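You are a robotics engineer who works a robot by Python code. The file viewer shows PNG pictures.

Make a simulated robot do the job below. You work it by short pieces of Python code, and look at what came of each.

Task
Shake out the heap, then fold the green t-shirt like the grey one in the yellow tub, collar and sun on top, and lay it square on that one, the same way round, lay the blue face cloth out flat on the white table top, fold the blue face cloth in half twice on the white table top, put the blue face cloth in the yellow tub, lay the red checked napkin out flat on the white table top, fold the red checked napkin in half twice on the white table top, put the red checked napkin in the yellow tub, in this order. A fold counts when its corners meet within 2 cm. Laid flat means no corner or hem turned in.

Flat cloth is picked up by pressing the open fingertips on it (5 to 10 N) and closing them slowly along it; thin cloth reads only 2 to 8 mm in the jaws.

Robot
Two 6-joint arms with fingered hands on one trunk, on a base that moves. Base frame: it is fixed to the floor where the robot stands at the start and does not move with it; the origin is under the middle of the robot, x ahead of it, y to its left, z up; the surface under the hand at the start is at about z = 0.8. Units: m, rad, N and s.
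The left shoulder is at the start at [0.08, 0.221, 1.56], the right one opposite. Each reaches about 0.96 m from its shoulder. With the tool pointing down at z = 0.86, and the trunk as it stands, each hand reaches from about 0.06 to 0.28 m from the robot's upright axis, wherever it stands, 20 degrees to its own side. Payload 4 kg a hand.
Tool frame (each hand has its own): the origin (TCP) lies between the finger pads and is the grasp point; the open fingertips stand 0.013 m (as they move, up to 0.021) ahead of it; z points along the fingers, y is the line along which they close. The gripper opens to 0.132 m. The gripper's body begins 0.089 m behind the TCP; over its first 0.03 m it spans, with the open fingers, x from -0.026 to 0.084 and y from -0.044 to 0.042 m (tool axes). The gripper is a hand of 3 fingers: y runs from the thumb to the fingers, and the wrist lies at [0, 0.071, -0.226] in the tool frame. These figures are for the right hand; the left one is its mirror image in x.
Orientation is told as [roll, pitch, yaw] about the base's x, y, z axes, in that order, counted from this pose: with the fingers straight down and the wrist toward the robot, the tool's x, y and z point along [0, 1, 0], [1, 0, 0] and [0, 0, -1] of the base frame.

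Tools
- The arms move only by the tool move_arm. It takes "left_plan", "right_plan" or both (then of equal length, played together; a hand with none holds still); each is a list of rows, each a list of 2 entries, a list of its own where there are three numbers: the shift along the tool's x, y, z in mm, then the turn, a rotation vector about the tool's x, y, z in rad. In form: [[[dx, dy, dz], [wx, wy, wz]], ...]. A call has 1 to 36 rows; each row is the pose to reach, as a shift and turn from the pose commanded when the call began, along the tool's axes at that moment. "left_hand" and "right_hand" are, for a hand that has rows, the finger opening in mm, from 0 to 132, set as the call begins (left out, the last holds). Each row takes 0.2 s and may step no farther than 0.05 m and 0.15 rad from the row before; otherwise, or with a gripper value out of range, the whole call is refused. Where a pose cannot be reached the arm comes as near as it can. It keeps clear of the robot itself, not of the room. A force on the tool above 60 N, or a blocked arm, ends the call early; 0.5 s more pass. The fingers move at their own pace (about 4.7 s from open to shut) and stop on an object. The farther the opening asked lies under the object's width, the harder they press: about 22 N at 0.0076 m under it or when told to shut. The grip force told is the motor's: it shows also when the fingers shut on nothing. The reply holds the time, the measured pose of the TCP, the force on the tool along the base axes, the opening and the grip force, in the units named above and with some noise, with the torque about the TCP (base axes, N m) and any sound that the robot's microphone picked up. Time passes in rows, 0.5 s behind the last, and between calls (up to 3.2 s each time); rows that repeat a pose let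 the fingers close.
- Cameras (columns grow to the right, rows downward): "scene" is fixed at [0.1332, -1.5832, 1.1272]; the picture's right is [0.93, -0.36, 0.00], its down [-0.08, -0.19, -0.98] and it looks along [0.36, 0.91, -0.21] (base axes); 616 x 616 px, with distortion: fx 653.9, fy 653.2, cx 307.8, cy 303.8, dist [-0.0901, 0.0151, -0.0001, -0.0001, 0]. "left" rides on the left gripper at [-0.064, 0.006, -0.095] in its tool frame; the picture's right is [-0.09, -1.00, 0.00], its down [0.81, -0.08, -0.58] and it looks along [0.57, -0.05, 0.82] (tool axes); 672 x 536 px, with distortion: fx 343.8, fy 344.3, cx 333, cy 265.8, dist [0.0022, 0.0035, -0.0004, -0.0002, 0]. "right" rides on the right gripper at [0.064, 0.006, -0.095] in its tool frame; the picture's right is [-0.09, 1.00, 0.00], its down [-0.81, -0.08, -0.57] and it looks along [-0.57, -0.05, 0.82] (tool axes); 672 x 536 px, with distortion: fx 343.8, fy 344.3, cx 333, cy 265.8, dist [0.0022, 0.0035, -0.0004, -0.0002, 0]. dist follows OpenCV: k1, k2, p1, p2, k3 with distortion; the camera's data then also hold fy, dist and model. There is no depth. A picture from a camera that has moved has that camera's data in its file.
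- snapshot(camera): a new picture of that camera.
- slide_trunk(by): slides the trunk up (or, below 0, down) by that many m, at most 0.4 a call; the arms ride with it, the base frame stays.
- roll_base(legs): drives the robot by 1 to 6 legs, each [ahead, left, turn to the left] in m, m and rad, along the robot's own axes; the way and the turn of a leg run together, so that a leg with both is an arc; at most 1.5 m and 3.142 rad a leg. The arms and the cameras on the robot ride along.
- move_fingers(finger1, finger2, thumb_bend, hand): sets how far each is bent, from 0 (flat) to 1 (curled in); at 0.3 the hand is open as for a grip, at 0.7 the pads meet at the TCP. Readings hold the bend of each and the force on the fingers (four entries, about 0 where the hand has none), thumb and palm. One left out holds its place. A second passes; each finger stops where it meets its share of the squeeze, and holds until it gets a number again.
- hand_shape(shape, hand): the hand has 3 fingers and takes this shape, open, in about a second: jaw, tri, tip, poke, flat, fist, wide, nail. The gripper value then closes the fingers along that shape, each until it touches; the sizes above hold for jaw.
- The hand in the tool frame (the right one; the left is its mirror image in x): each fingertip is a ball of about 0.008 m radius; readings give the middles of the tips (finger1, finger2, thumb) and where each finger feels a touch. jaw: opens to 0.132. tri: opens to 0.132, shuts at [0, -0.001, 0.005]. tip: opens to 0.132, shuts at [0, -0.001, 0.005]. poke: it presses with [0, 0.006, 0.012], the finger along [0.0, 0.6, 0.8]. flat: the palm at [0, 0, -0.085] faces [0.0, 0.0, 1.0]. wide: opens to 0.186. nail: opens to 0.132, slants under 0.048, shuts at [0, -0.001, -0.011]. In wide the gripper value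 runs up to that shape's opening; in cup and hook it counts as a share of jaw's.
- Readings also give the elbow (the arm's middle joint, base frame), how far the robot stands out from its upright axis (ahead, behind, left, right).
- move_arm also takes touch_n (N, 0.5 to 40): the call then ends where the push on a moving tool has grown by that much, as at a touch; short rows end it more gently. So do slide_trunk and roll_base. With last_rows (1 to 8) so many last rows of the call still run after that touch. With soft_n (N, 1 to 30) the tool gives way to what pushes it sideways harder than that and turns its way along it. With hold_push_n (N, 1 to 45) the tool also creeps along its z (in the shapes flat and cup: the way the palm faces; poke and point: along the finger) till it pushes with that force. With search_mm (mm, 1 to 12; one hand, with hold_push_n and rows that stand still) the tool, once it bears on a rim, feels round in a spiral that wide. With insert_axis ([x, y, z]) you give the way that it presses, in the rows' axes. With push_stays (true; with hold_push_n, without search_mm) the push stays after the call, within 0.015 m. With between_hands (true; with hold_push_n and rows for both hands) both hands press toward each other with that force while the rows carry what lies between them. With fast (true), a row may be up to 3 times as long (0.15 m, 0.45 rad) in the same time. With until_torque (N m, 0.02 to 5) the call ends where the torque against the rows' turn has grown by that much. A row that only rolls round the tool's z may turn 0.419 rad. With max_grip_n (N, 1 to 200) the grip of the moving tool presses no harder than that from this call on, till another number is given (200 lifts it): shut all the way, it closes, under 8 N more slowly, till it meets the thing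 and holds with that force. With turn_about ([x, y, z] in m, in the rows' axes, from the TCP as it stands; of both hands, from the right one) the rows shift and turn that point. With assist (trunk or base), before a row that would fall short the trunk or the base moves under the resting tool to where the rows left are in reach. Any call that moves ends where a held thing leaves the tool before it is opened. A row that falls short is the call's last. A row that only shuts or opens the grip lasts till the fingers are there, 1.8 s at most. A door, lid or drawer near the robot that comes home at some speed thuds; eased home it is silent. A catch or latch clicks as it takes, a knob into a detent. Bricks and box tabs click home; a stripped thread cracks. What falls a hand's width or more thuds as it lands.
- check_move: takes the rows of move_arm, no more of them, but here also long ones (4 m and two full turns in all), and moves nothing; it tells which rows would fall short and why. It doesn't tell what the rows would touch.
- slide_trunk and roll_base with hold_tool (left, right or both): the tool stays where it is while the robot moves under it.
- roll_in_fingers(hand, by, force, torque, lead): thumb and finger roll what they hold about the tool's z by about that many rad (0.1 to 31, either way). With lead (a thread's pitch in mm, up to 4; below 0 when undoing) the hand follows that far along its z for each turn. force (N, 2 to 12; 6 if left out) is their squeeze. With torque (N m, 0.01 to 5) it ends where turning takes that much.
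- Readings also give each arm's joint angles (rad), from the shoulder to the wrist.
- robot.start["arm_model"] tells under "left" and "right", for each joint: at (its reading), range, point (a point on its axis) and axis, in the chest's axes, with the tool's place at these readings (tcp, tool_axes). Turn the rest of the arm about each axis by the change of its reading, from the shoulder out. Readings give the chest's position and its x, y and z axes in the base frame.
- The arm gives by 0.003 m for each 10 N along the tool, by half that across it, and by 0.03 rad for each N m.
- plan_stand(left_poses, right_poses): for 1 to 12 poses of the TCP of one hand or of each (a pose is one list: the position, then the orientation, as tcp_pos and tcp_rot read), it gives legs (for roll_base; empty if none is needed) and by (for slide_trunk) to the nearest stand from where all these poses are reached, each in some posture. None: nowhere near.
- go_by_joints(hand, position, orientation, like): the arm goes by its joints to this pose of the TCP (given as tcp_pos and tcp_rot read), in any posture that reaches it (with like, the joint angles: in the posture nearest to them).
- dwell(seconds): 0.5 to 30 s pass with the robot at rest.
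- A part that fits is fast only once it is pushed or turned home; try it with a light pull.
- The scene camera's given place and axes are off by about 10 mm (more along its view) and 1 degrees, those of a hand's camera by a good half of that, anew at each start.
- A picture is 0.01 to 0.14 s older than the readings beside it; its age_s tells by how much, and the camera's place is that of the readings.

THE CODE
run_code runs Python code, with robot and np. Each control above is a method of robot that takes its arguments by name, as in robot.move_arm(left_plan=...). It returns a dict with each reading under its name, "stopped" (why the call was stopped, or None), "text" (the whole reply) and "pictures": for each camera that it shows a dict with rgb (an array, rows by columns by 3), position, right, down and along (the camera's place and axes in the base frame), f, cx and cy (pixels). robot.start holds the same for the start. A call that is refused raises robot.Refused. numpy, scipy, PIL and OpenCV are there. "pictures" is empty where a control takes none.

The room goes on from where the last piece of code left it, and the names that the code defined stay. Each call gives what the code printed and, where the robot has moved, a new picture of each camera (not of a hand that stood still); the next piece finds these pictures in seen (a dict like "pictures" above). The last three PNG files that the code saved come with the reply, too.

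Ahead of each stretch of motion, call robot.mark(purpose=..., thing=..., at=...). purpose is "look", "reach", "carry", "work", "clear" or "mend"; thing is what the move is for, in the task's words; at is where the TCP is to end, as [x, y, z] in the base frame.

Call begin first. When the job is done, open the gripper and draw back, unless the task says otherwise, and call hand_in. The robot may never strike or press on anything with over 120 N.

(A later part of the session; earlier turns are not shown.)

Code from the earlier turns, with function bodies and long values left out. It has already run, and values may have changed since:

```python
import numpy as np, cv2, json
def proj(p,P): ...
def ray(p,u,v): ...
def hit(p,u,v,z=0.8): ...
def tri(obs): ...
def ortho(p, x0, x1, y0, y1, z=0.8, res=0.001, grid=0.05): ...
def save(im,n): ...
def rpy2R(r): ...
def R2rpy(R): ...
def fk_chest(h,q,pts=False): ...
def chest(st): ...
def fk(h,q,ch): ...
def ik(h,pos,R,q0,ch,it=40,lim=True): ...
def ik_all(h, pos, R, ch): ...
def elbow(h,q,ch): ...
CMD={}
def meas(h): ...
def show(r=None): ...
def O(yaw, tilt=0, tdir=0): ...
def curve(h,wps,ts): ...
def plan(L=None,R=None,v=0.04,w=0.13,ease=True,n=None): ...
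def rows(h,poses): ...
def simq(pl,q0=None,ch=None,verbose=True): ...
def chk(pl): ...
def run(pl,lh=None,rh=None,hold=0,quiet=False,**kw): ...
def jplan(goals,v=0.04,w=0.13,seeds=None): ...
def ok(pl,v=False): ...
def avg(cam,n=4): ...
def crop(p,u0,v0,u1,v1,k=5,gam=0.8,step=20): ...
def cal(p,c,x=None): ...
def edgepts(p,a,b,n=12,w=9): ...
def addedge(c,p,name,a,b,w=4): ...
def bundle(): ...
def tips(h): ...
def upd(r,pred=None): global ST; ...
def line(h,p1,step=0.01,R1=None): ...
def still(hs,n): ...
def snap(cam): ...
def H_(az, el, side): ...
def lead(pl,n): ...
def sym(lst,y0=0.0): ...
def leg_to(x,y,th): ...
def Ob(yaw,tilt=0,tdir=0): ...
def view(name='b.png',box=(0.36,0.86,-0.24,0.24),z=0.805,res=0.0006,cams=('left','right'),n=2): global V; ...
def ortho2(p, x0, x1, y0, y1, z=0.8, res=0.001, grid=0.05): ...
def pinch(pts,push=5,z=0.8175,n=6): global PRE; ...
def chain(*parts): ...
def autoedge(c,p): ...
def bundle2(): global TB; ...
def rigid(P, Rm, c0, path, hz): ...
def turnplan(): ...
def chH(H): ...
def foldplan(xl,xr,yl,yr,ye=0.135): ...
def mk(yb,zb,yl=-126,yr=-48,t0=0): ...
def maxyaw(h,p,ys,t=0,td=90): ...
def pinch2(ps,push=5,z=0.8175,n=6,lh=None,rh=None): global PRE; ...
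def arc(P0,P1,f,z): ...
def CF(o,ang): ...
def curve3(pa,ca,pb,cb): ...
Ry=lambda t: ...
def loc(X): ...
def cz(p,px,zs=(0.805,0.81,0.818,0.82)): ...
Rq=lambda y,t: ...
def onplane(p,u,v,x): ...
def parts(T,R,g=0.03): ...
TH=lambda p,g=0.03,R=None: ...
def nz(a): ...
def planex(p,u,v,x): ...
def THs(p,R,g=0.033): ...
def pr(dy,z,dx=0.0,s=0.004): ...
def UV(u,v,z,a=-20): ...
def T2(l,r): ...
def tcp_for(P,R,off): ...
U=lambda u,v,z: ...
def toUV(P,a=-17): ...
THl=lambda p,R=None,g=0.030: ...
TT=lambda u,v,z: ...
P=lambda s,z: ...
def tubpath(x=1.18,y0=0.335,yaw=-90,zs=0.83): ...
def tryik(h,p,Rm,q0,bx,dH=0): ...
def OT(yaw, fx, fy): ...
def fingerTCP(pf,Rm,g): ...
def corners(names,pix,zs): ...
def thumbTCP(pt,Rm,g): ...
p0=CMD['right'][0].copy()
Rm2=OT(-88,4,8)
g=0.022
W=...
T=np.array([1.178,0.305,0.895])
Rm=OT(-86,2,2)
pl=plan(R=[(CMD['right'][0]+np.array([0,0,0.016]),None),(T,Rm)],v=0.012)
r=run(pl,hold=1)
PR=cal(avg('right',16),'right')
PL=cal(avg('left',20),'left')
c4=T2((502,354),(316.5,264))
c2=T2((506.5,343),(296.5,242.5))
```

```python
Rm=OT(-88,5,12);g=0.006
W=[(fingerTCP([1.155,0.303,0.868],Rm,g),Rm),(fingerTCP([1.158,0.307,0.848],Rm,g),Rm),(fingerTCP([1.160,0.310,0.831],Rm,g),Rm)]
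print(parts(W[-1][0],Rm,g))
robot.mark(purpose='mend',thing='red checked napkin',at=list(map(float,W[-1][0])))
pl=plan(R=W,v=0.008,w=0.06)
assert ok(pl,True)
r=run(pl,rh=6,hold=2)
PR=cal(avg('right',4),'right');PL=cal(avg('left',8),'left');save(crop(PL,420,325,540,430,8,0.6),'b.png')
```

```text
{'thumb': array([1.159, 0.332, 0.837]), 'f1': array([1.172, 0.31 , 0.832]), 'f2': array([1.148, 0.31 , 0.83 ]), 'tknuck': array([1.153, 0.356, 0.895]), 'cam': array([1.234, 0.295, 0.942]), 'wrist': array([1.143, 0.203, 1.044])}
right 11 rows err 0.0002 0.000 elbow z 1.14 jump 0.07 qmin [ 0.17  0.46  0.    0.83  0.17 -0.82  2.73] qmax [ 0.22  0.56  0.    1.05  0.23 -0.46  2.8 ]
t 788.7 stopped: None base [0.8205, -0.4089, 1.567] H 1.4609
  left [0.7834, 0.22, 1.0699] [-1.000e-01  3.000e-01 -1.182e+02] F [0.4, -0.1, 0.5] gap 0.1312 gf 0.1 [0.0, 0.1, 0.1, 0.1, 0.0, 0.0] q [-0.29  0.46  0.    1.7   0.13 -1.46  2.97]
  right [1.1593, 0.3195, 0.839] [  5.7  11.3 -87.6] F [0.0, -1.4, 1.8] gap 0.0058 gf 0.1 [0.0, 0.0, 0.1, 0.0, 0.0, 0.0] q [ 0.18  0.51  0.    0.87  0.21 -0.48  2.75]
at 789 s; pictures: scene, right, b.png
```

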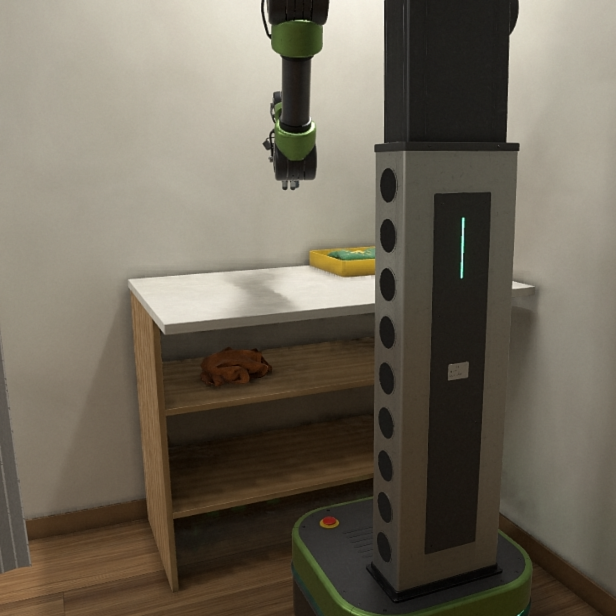

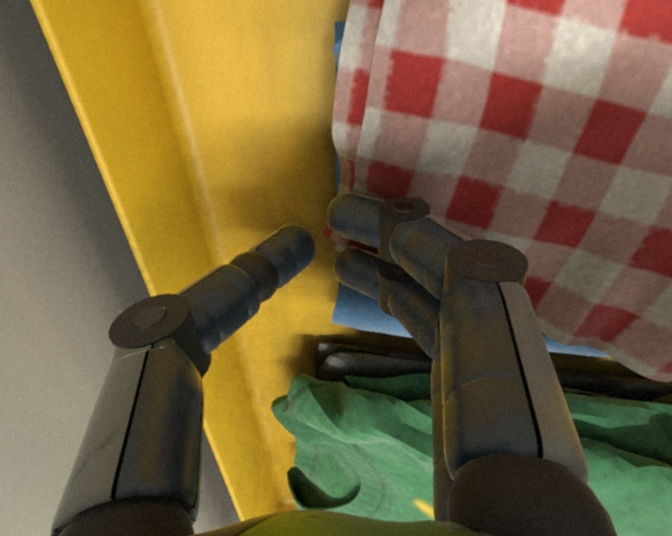

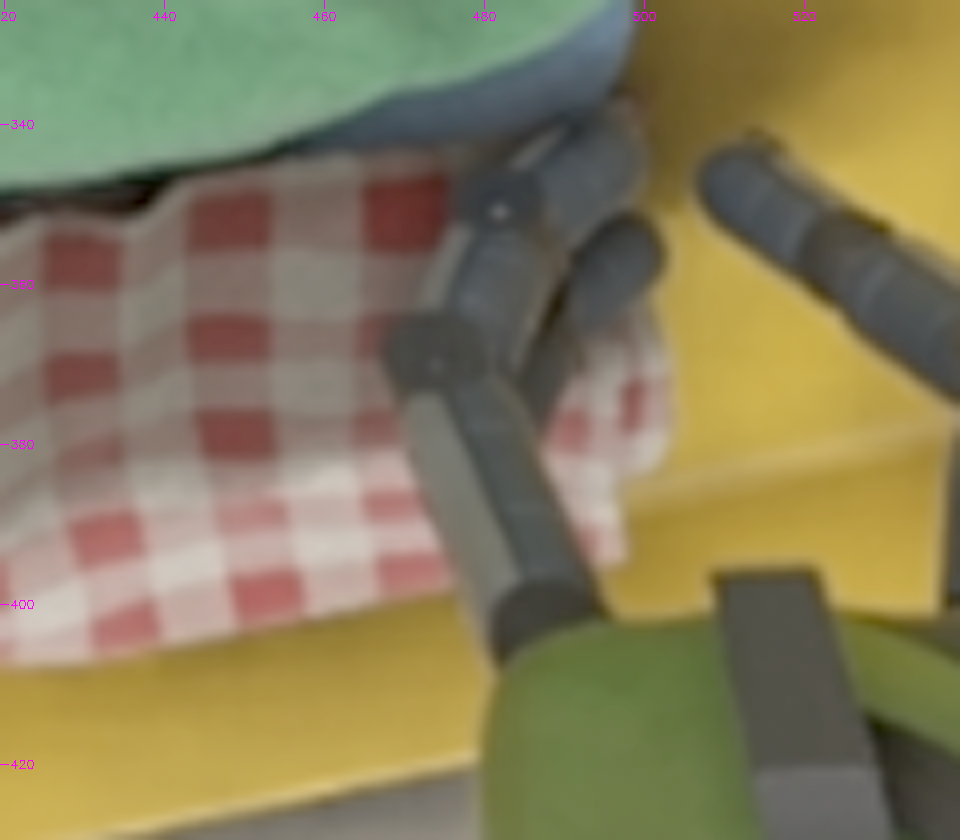

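```python
p0=CMD['right'][0].copy()
r=run(plan(R=[(p0+np.array([0,0,-0.003]),Rm)],n=2,ease=False),hold=2)
Rm=OT(-84,8,11)
T=fingerTCP([1.208,0.298,0.875],Rm,g)
robot.mark(purpose='mend',thing='blue face cloth',at=list(map(float,fingerTCP([1.216,0.312,0.829],Rm,g))))
pl=plan(R=[(p0+np.array([0,0,0.024]),None),(T,Rm)],v=0.014)
assert ok(pl,True)
r=run(pl,hold=1)
PR=cal(avg('right',12),'right');PL=cal(avg('left',16),'left');save(crop(PL,470,325,530,400,13,0.6),'b.png')
save(crop(PR,240,80,420,360,4,0.7),'a.png')
```

```text
t 789.9 stopped: None base [0.8205, -0.4089, 1.567] H 1.4609
  left [0.7834, 0.22, 1.0699] [-1.000e-01  3.000e-01 -1.182e+02] F [0.2, 0.0, 0.4] gap 0.1312 gf 0.0 [0.1, 0.1, 0.1, 0.1, 0.0, 0.0] q [-0.29  0.46  0.    1.69  0.13 -1.46  2.97]
  right [1.1593, 0.3192, 0.836] [  5.4  11.9 -87.2] F [0.2, -0.9, 2.4] gap 0.0052 gf 0.0 [0.1, 0.0, 0.0, 0.1, 0.0, 0.1] q [ 0.18  0.5   0.    0.86  0.25 -0.47  2.72]
right 8 rows err 0.0002 0.000 elbow z 1.15 jump 0.06 qmin [ 0.18  0.48  0.    0.84  0.21 -0.65  2.58] qmax [ 0.25  0.52  0.    1.03  0.27 -0.47  2.76]
t 792.1 stopped: None base [0.8205, -0.4089, 1.567] H 1.4609
  left [0.7836, 0.2201, 1.0699] [-1.000e-01  2.000e-01 -1.182e+02] F [0.2, -0.1, 0.3] gap 0.1312 gf 0.0 [0.1, 0.1, 0.0, 0.1, 0.0, 0.0] q [-0.29  0.46  0.    1.7   0.13 -1.46  2.97]
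  right [1.2059, 0.308, 0.8808] [  8.9  10.1 -83.4] F [-0.4, -1.2, 0.8] gap 0.005 gf 0.1 [0.0, 0.0, 0.1, 0.0, 0.0, 0.0] q [ 0.26  0.47  0.    1.06  0.27 -0.67  2.59]
at 792 s; pictures: scene, right, b.png, a.png
```

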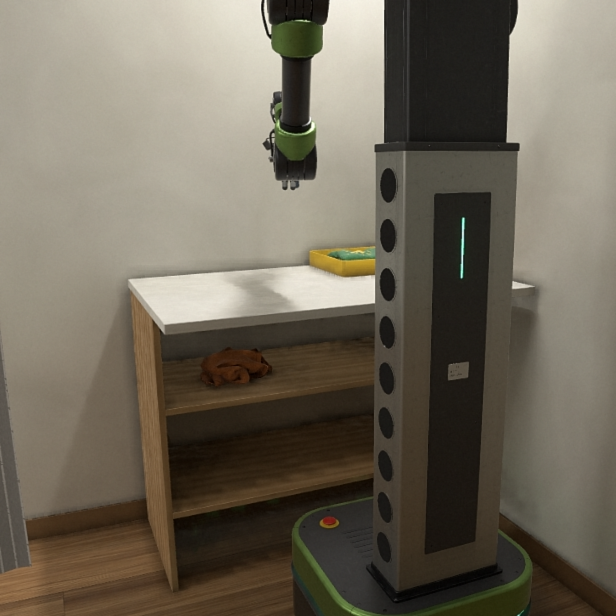

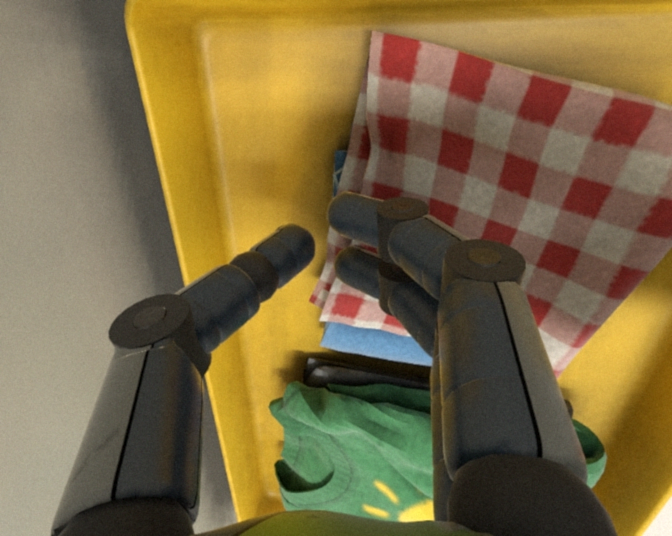

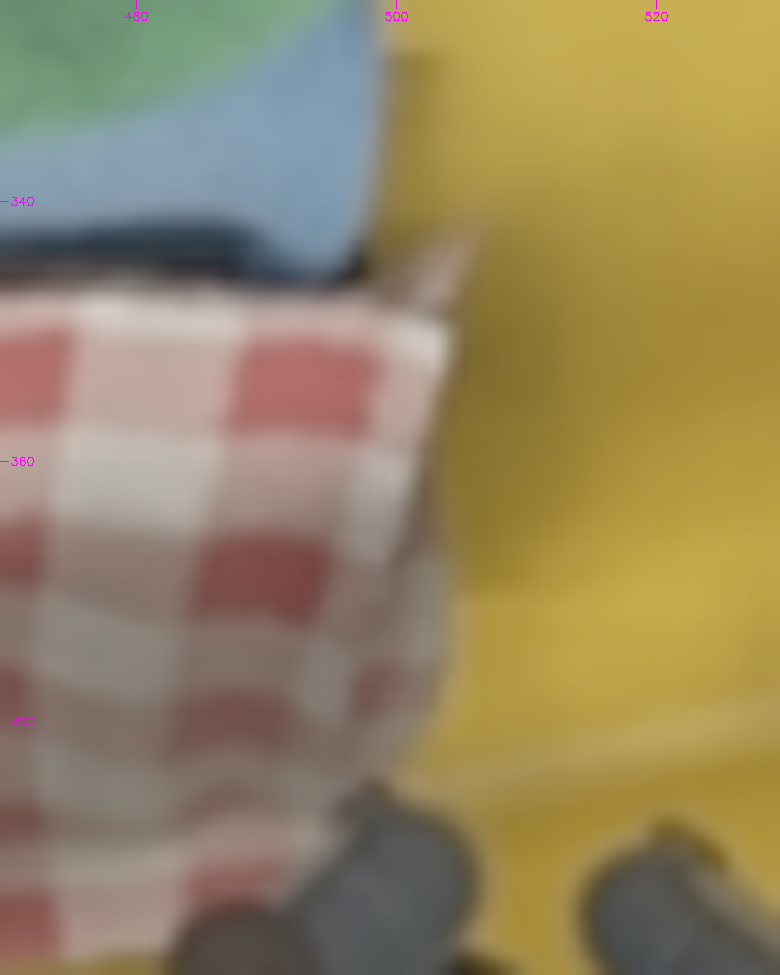

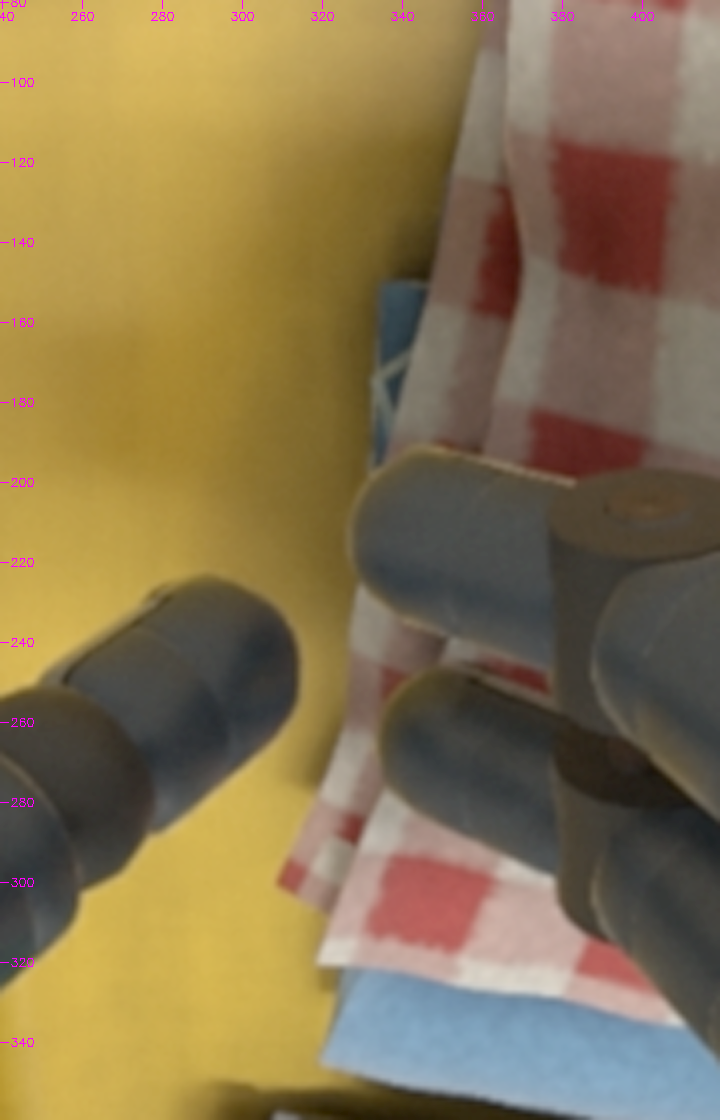

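```python
show()
print(T2((504.3,349.5),(319,321)))
print(T2((507,341),(309,300)))
PL=cal(avg('left',6),'left'); PR=cal(avg('right',6),'right')
save(crop(PR,150,150,500,450,3,1.0),'r.png')
save(crop(PL,400,230,640,430,4,1.0),'l.png')
```

```text
t 792.1 stopped: None base [0.8205, -0.4089, 1.567] H 1.4609
  left [0.7836, 0.2201, 1.0699] [-1.000e-01  2.000e-01 -1.182e+02] F [0.2, -0.1, 0.3] gap 0.1312 gf 0.0 [0.1, 0.1, 0.0, 0.1, 0.0, 0.0] q [-0.29  0.46  0.    1.7   0.13 -1.46  2.97]
  right [1.2059, 0.308, 0.8808] [  8.9  10.1 -83.4] F [-0.4, -1.2, 0.8] gap 0.005 gf 0.1 [0.0, 0.0, 0.1, 0.0, 0.0, 0.0] q [ 0.26  0.47  0.    1.06  0.27 -0.67  2.59]
(array([1.1458, 0.3176, 0.8443]), np.float64(0.4))
(array([1.1488, 0.3267, 0.8297]), np.float64(0.1))
at 792 s; pictures: r.png, l.png
```

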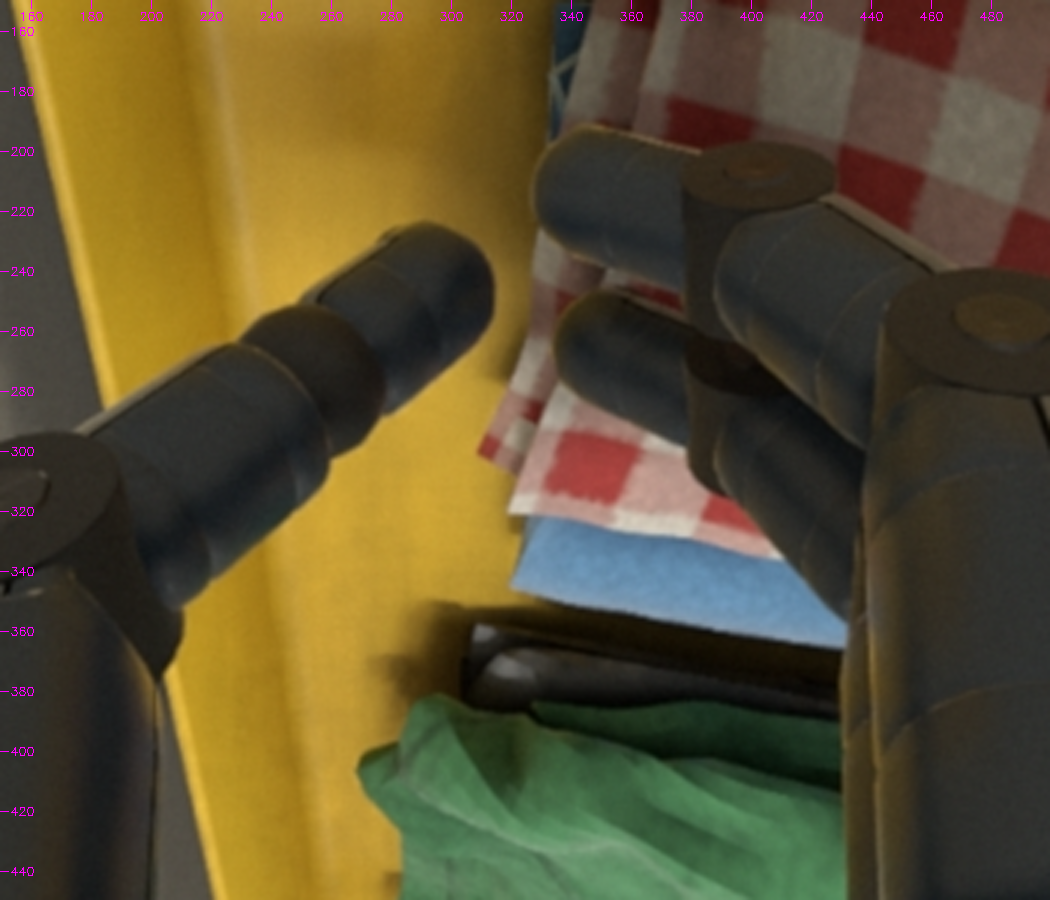

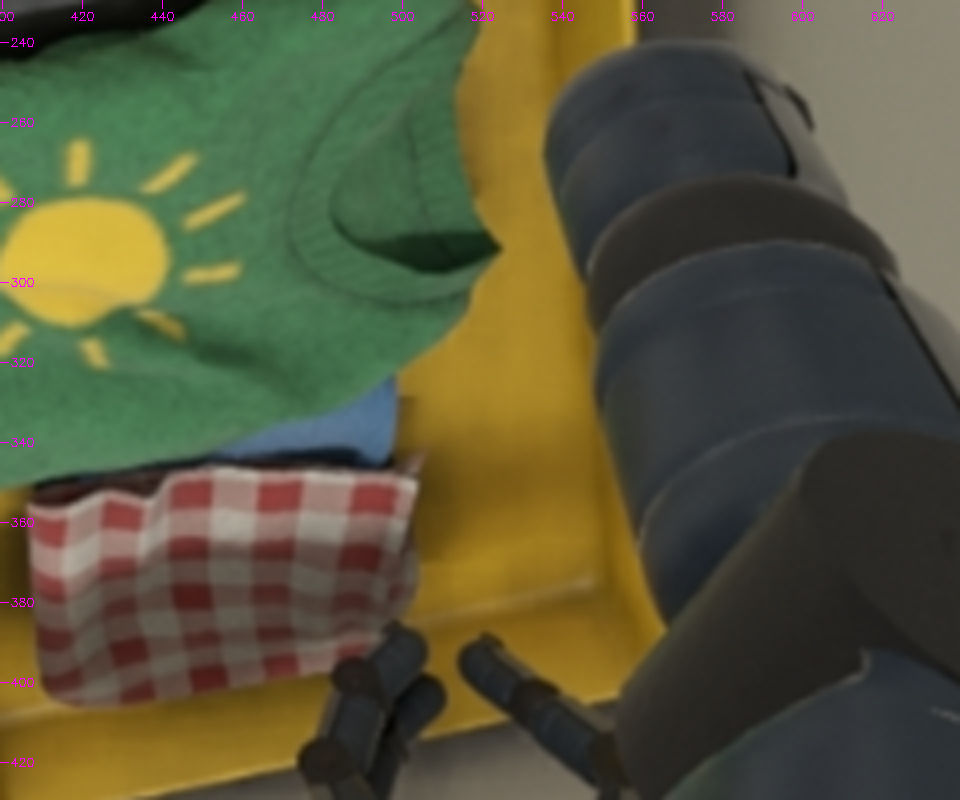

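```python
save(crop(PR,270,60,430,240,6,0.6),'r.png')
save(PR['rgb'],'r2.png')
for X in [(1.230,0.317,0.807),(1.245,0.308,0.81),(1.2225,0.313,0.835),(1.161,0.3195,0.836)]:
    print(X,proj(PR,np.array(X)),proj(PL,np.array(X)))
```

```text
(1.23, 0.317, 0.807) [335.38102278 148.82162354] [499.96880318 365.17166464]
(1.245, 0.308, 0.81) [352.82968159 118.83567056] [495.94769707 373.82930433]
(1.2225, 0.313, 0.835) [332.5926379  175.22658623] [504.03348834 378.02123796]
(1.161, 0.3195, 0.836) [318.54360547 288.85203758] [504.29785466 351.43632785]
at 792 s; pictures: r.png, r2.png
```

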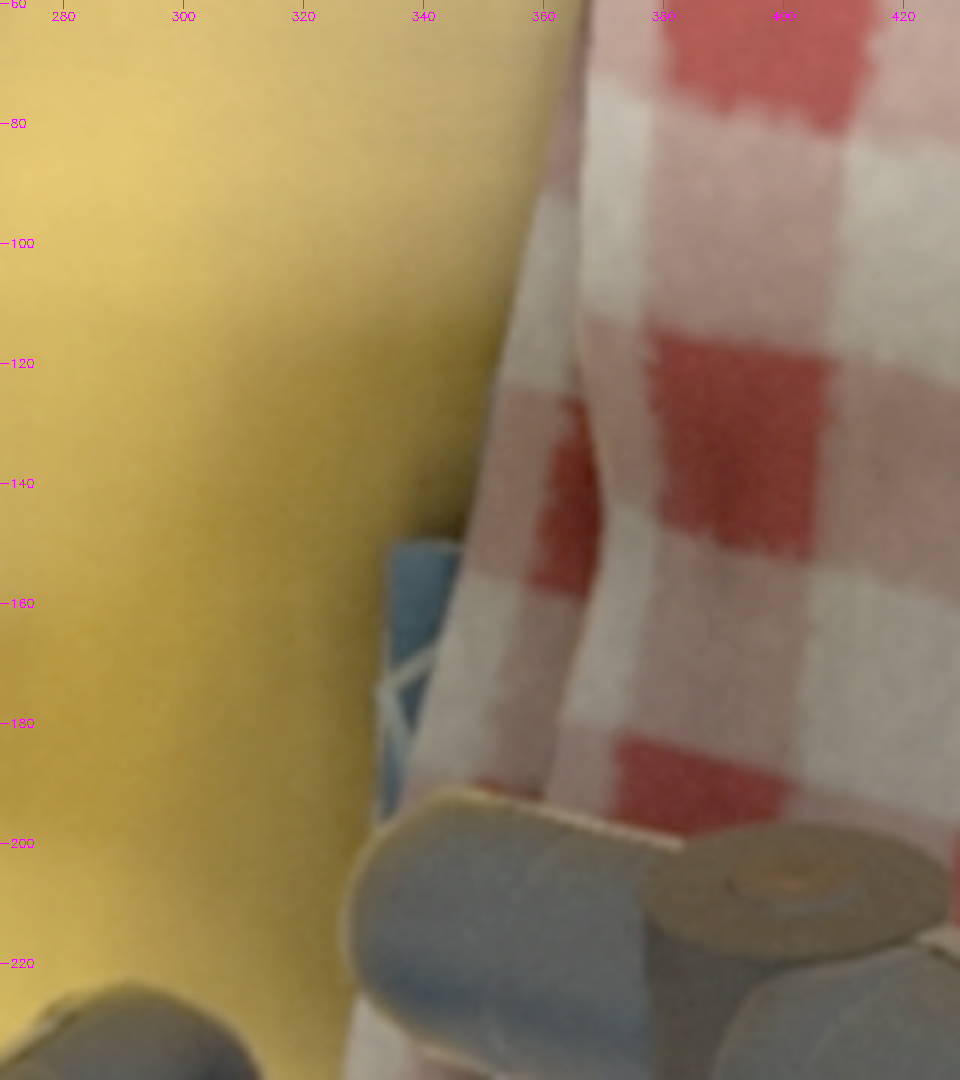

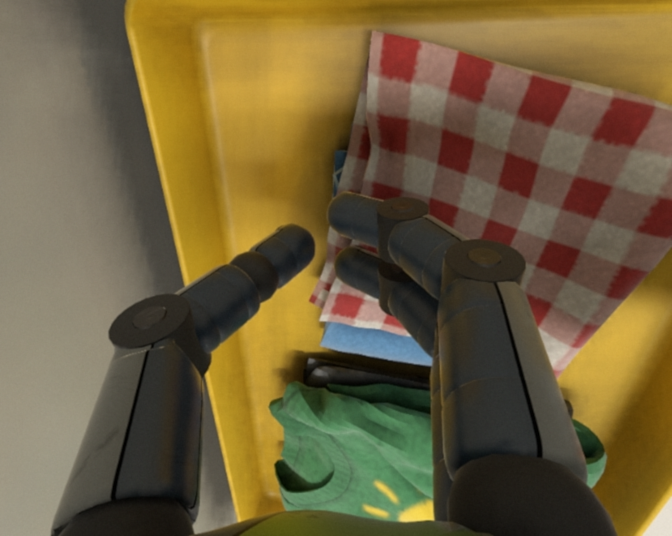

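```python
Rm=OT(-84,8,11); g=0.006
p1=fingerTCP([1.212,0.303,0.856],Rm,g); p2=fingerTCP([1.216,0.312,0.829],Rm,g)
print(p1,p2,CMD['right'][0])
robot.mark(purpose="mend",thing="blue face cloth",at=[float(x) for x in p2])
r=run(plan(R=[(p1,Rm),(p2,Rm)],v=0.012),hold=2)
```

```text
[1.21002381 0.31280347 0.86278134] [1.21402381 0.32180347 0.83578134] [1.2059 0.308  0.8808]
t 793.8 stopped: None base [0.8205, -0.4089, 1.567] H 1.4609
  left [0.7835, 0.22, 1.0699] [-1.000e-01  3.000e-01 -1.182e+02] F [0.2, 0.0, 0.4] gap 0.1312 gf 0.1 [0.0, 0.0, 0.0, 0.0, 0.0, 0.0] q [-0.29  0.46  0.    1.7   0.13 -1.46  2.97]
  right [1.2145, 0.3216, 0.8363] [  9.3   9.8 -83.4] F [-0.3, -1.1, 2.2] gap 0.005 gf 0.1 [0.0, 0.1, 0.0, 0.1, 0.0, 0.0] q [ 0.26  0.58  0.    0.74  0.37 -0.47  2.46]
at 794 s; pictures: scene, right
```

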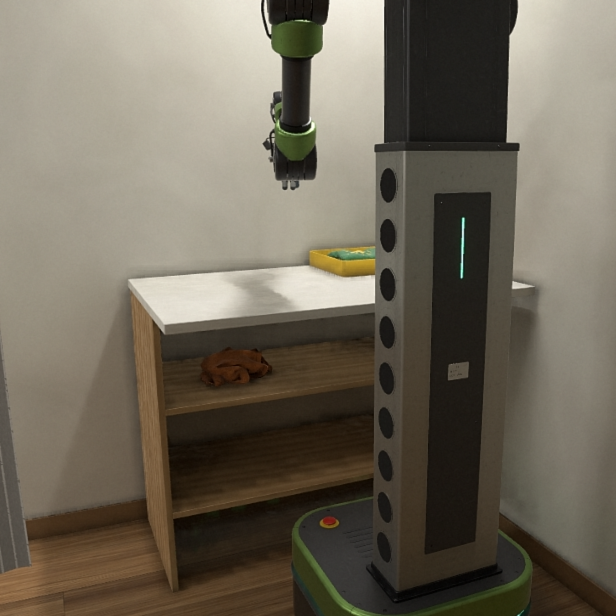

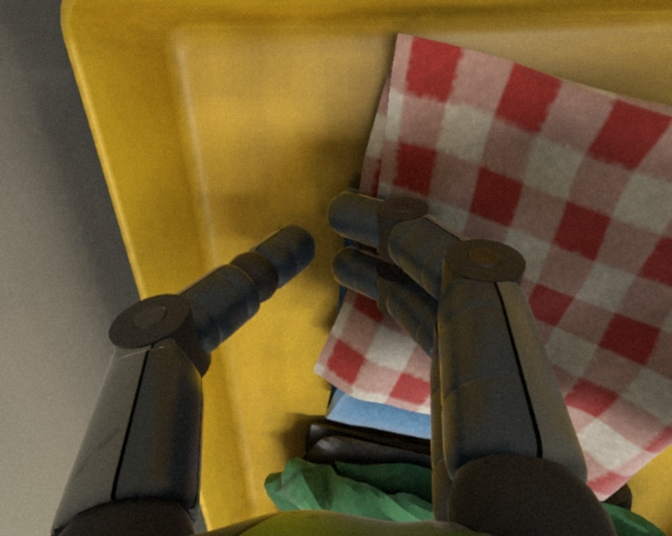

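```python
p3=np.array([1.206,0.308,0.881])
robot.mark(purpose="clear",thing="blue face cloth",at=[float(x) for x in p3])
r=run(plan(R=[(p2+[0,0,0.02],Rm),(p3,Rm)],v=0.014))
PR_old=PR
PL=cal(avg('left',6),'left'); PR=cal(avg('right',6),'right')
save(crop(PR,270,100,430,360,4,0.6),'r.png')
save(crop(PL,400,290,560,430,6,0.8),'l.png')
```

```text
t 795.4 stopped: None base [0.8205, -0.4089, 1.567] H 1.4609
  left [0.7835, 0.22, 1.0699] [-1.000e-01  2.000e-01 -1.182e+02] F [0.2, 0.1, 0.4] gap 0.1312 gf 0.0 [0.1, 0.1, 0.1, 0.0, 0.1, 0.0] q [-0.29  0.46  0.    1.69  0.13 -1.46  2.97]
  right [1.2059, 0.3081, 0.8807] [  9.5  10.2 -82.9] F [-0.4, -0.8, 1.5] gap 0.0058 gf 0.1 [0.0, 0.0, 0.0, 0.0, 0.1, 0.1] q [ 0.26  0.47  0.    1.06  0.28 -0.66  2.57]
at 795 s; pictures: scene, right, r.png, l.png
```

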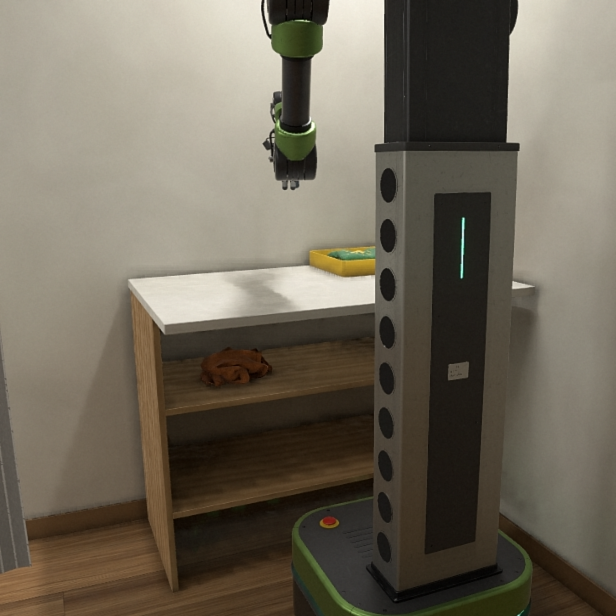

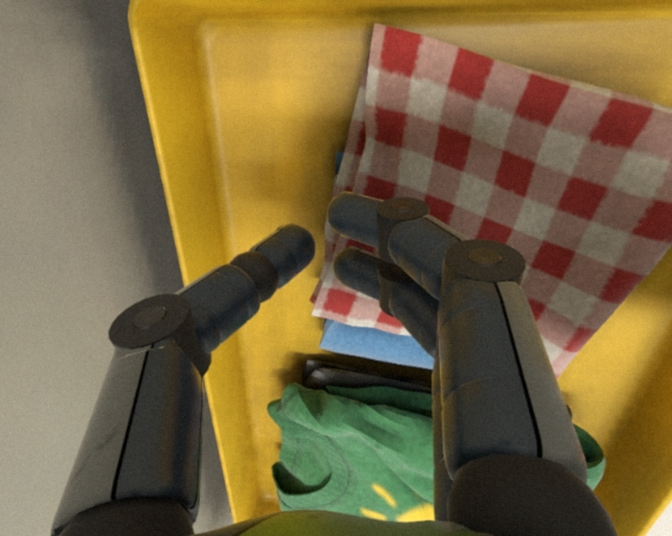

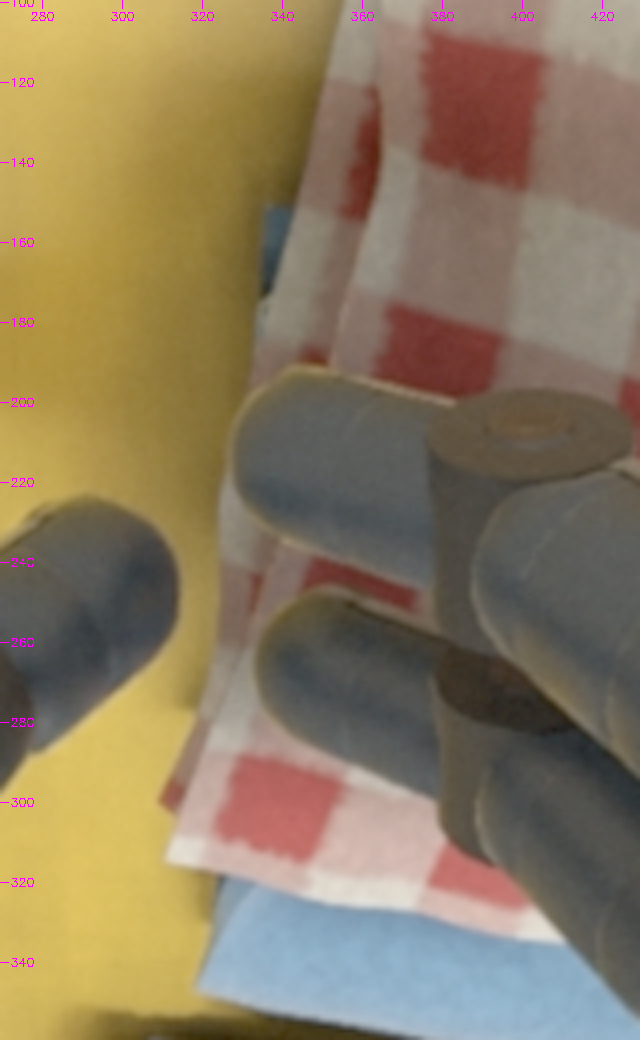

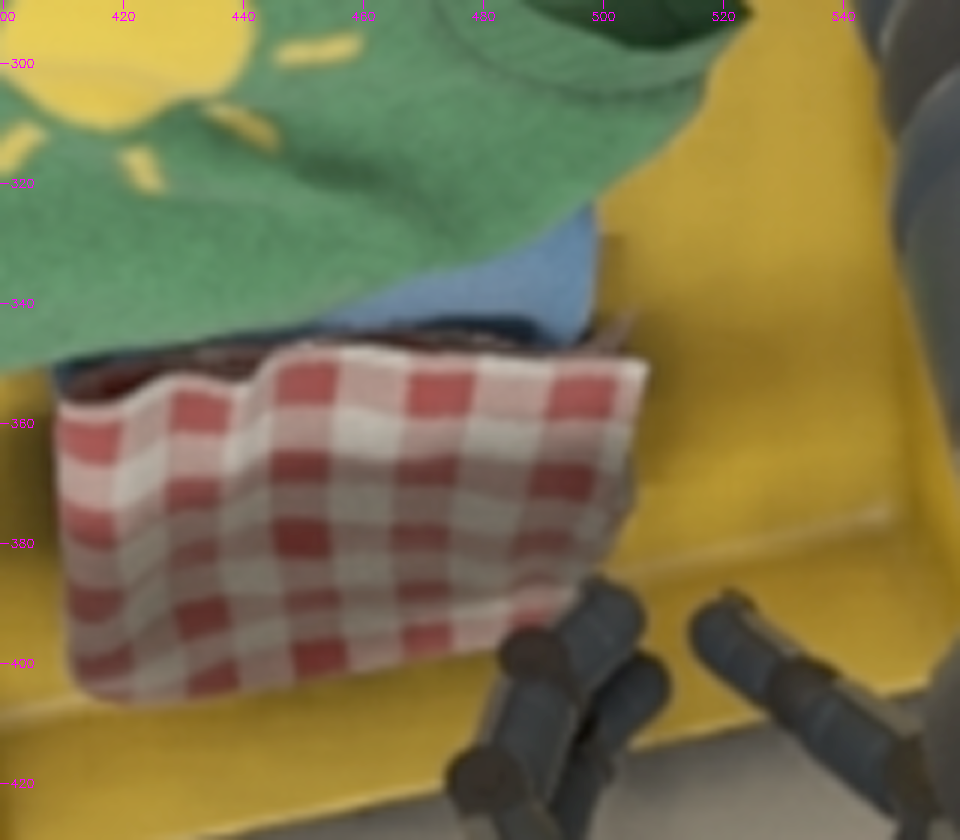

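```python
print('L4',T2((507.3,349.7),(311,314.5)))
print('L2',T2((505.5,341.5),(309,300)))
for z in (0.81,0.815,0.82,0.825,0.83,0.835):
    print(z,hit(PR,334,175,z).round(4),hit(PR,335.5,151,z).round(4))
PR=cal(avg('right',16),'right')
a=crop(PR,315,135,365,205,12,0.55,10); b=crop(PR_old,315,135,365,205,12,0.55,10)
save(np.hstack([b,a]),'r.png')
```

```text
L4 (array([1.1493, 0.3217, 0.8432]), np.float64(0.0))
L2 (array([1.1496, 0.3256, 0.8296]), np.float64(1.5))
0.81 [1.2176 0.3174 0.81  ] [1.2299 0.317  0.81  ]
0.815 [1.2186 0.3165 0.815 ] [1.2306 0.3161 0.815 ]
0.82 [1.2197 0.3156 0.82  ] [1.2314 0.3152 0.82  ]
0.825 [1.2208 0.3147 0.825 ] [1.2321 0.3143 0.825 ]
0.83 [1.2219 0.3137 0.83  ] [1.2329 0.3134 0.83  ]
0.835 [1.223  0.3128 0.835 ] [1.2336 0.3125 0.835 ]
at 795 s; pictures: r.png
```

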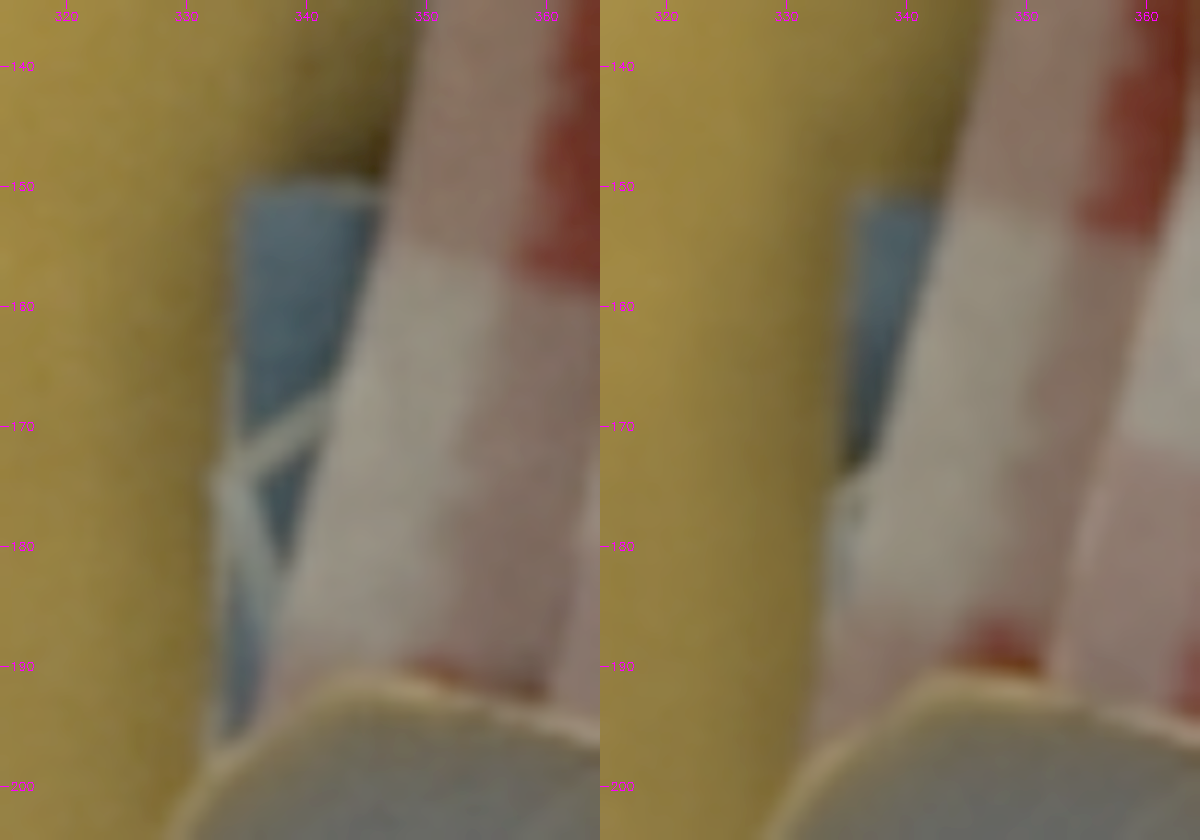

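```python
print(PR['position'])
for yaw,fx,fy,T in [(-30,0,0,(1.19,0.30,0.875)),(-30,0,-10,(1.19,0.285,0.875)),(-20,5,-15,(1.2,0.275,0.872)),(-20,5,-20,(1.2,0.265,0.872))]:
    R_=OT(yaw,fx,fy); T=np.array(T)
    cam=T+R_@np.array([0.064,0.006,-0.095]); wr=T+R_@np.array([0,0.071,-0.226])
    print(yaw,fx,fy,'cam',cam.round(3),'wrist',wr.round(3),'slope',round((cam[1]-0.305)/(cam[2]-0.83),2))
    try: print(parts(T,R_,0.006))
    except Exception as e: print(e)
```

```text
[1.25717834 0.28365593 0.99332536]
-30 0 0 cam [1.227 0.352 0.97 ] wrist [1.251 0.264 1.101] slope 0.34
{'thumb': array([1.18 , 0.306, 0.871]), 'f1': array([1.206, 0.305, 0.87 ]), 'f2': array([1.194, 0.284, 0.87 ]), 'tknuck': array([1.149, 0.324, 0.923]), 'cam': array([1.237, 0.37 , 0.975]), 'wrist': array([1.251, 0.264, 1.101])}
-30 0 -10 cam [1.227 0.353 0.959] wrist [1.251 0.289 1.104] slope 0.37
{'thumb': array([1.18, 0.29, 0.87]), 'f1': array([1.206, 0.289, 0.869]), 'f2': array([1.194, 0.268, 0.873]), 'tknuck': array([1.149, 0.316, 0.918]), 'cam': array([1.237, 0.371, 0.961]), 'wrist': array([1.251, 0.289, 1.104])}
-20 5 -15 cam [1.22  0.356 0.951] wrist [1.247 0.311 1.101] slope 0.42
{'thumb': array([1.189, 0.278, 0.866]), 'f1': array([1.215, 0.281, 0.866]), 'f2': array([1.206, 0.259, 0.872]), 'tknuck': array([1.152, 0.302, 0.91 ]), 'cam': array([1.226, 0.376, 0.951]), 'wrist': array([1.247, 0.311, 1.101])}
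-20 5 -20 cam [1.22  0.352 0.943] wrist [1.247 0.32  1.098] slope 0.42
{'thumb': array([1.189, 0.267, 0.866]), 'f1': array([1.215, 0.271, 0.866]), 'f2': array([1.206, 0.249, 0.873]), 'tknuck': array([1.152, 0.296, 0.908]), 'cam': array([1.227, 0.372, 0.942]), 'wrist': array([1.247, 0.32 , 1.098])}
at 795 s; pictures: none, as the robot has not moved
```

```python
Rl=OT(-25,3,-12); Tl=np.array([1.197,0.281,0.880])
print(parts(Tl,Rl,0.006))
pl=plan(R=[(Tl,Rl)],v=0.02,w=0.12)
if ok(pl,True):
    robot.mark(purpose="look",thing="blue face cloth",at=[float(x) for x in Tl])
    r=run(pl)
    PRa=PR
    PR=cal(avg('right',16),'right')
    c=proj(PR,np.array([1.23,0.312,0.815]));print(c)
    u,v=c.astype(int)
    save(crop(PR,max(u-90,0),max(v-60,0),u+110,v+70,6,0.55),'r.png')
```

```text
{'thumb': array([1.186, 0.285, 0.874]), 'f1': array([1.212, 0.286, 0.875]), 'f2': array([1.202, 0.265, 0.879]), 'tknuck': array([1.152, 0.31 , 0.921]), 'cam': array([1.233, 0.374, 0.965]), 'wrist': array([1.249, 0.299, 1.11 ])}
right 11 rows err 0.0292 0.020 elbow z 1.15 jump 0.37 qmin [ 0.26  0.49  0.    0.15  0.32 -1.28  1.55] qmax [ 0.32  1.01  0.    1.01  0.67 -0.68  2.51]
right hand would fall short: row 9, 10, 11 (row 9: the arm is stretched; short by 0.002 m and 0.105 rad; the last pose is in reach with the trunk moved by -0.1 m; with assist the robot looks for a place from which the rows are in reach)
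right fingertips at the last pose, as now bent (base frame): [[1.212, 0.286, 0.874], [1.202, 0.265, 0.878], [1.186, 0.285, 0.874]]
right 11 rows err 0.0292 0.020 elbow z 1.15 jump 0.37 qmin [ 0.26  0.49  0.    0.15  0.32 -1.28  1.55] qmax [ 0.32  1.01  0.    1.01  0.67 -0.68  2.51]
at 795 s; pictures: scene
```

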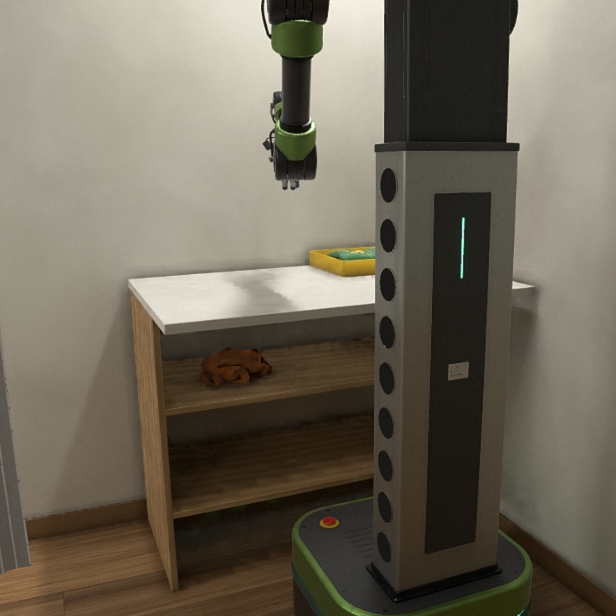

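```python
for yaw,fx,fy,T in [(-30,3,0,(1.195,0.301,0.88)),(-30,6,0,(1.2,0.301,0.88)),(-30,6,3,(1.2,0.305,0.878)),(-35,8,0,(1.2,0.304,0.88)),(-35,8,-4,(1.2,0.298,0.88))]:
    R_=OT(yaw,fx,fy); T=np.array(T)
    cam=T+R_@np.array([0.064,0.006,-0.095])
    print(yaw,fx,fy,'cam',cam.round(3),'slope',round((cam[1]-0.305)/(cam[2]-0.83),2),parts(T,R_,0.006)['cam'])
    print(ok(plan(R=[(T,R_)],v=0.02,w=0.12),True))
```

```text
-30 3 0 cam [1.227 0.353 0.977] slope 0.33 [1.237 0.371 0.982]
right 10 rows err 0.0016 0.003 elbow z 1.15 jump 0.19 qmin [ 0.26  0.49  0.    0.21  0.32 -1.13  1.46] qmax [ 0.32  0.96  0.    1.02  0.72 -0.67  2.5 ]
True
-30 6 0 cam [1.227 0.353 0.978] slope 0.33 [1.236 0.371 0.984]
right 10 rows err 0.0002 0.000 elbow z 1.15 jump 0.14 qmin [ 0.26  0.49  0.    0.31  0.32 -1.14  1.51] qmax [ 0.31  0.91  0.    1.02  0.65 -0.67  2.5 ]
True
-30 6 3 cam [1.227 0.352 0.979] slope 0.32 [1.236 0.369 0.986]
right 10 rows err 0.0001 0.000 elbow z 1.15 jump 0.15 qmin [ 0.26  0.49  0.    0.45  0.32 -1.14  1.51] qmax [ 0.31  0.84  0.    1.02  0.67 -0.67  2.5 ]
True
-35 8 0 cam [1.228 0.353 0.98 ] slope 0.32 [1.239 0.369 0.986]
right 9 rows err 0.0001 0.000 elbow z 1.15 jump 0.14 qmin [ 0.26  0.49  0.    0.47  0.32 -1.11  1.64] qmax [ 0.29  0.84  0.    1.01  0.6  -0.68  2.5 ]
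True
-35 8 -4 cam [1.228 0.354 0.976] slope 0.33 [1.239 0.37  0.982]
right 10 rows err 0.0010 0.002 elbow z 1.15 jump 0.17 qmin [ 0.26  0.49  0.    0.21  0.31 -1.09  1.62] qmax [ 0.29  0.97  0.    1.01  0.59 -0.68  2.51]
True
at 795 s; pictures: scene
```

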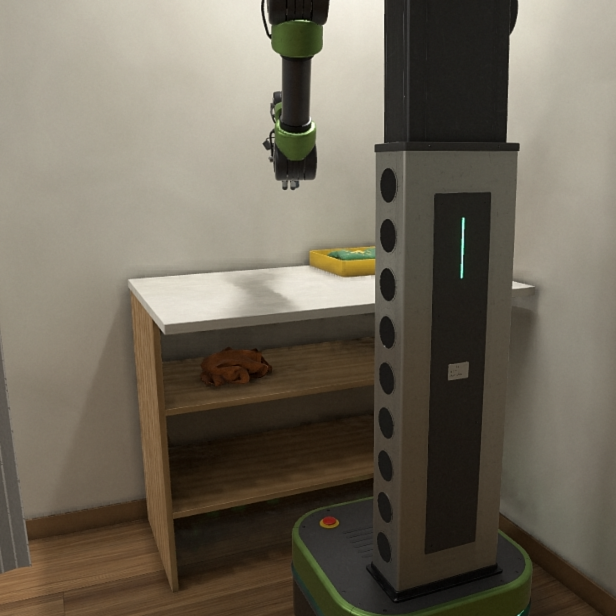

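```python
Rl=OT(-35,8,0); Tl=np.array([1.205,0.305,0.878])
pl=plan(R=[(Tl,Rl)],v=0.02,w=0.12)
robot.mark(purpose="look",thing="blue face cloth",at=[float(x) for x in Tl])
r=run(pl)
PRa=PR
PR=cal(avg('right',16),'right')
c=proj(PR,np.array([1.23,0.312,0.815]));print(c)
u,v=c.astype(int)
save(crop(PR,max(u-90,0),max(v-60,0),u+90,v+90,6,0.55),'r.png')
for X in [(1.229,0.3175,0.807),(1.245,0.308,0.81),(1.219,0.316,0.82)]:
    print(X,proj(PR,np.array(X)))
```

```text
t 798.6 stopped: None base [0.8205, -0.4089, 1.567] H 1.4609
  left [0.7837, 0.22, 1.0699] [-1.000e-01  2.000e-01 -1.182e+02] F [0.3, 0.2, 0.5] gap 0.1312 gf 0.1 [0.0, 0.1, 0.0, 0.1, 0.0, 0.0] q [-0.29  0.46  0.    1.7   0.13 -1.46  2.97]
  right [1.2046, 0.3052, 0.8782] [  4.5  -6.6 -35.3] F [-0.8, -0.8, 0.7] gap 0.0058 gf 0.2 [0.0, 0.1, 0.0, 0.1, 0.0, 0.0] q [ 0.3   0.82  0.    0.51  0.59 -1.13  1.65]
[340.89646607 151.19990119]
(1.229, 0.3175, 0.807) [330.53020855 141.00156921]
(1.245, 0.308, 0.81) [367.30870556 134.5981757 ]
(1.219, 0.316, 0.82) [319.84442557 162.65281786]
at 799 s; pictures: scene, right, r.png
```

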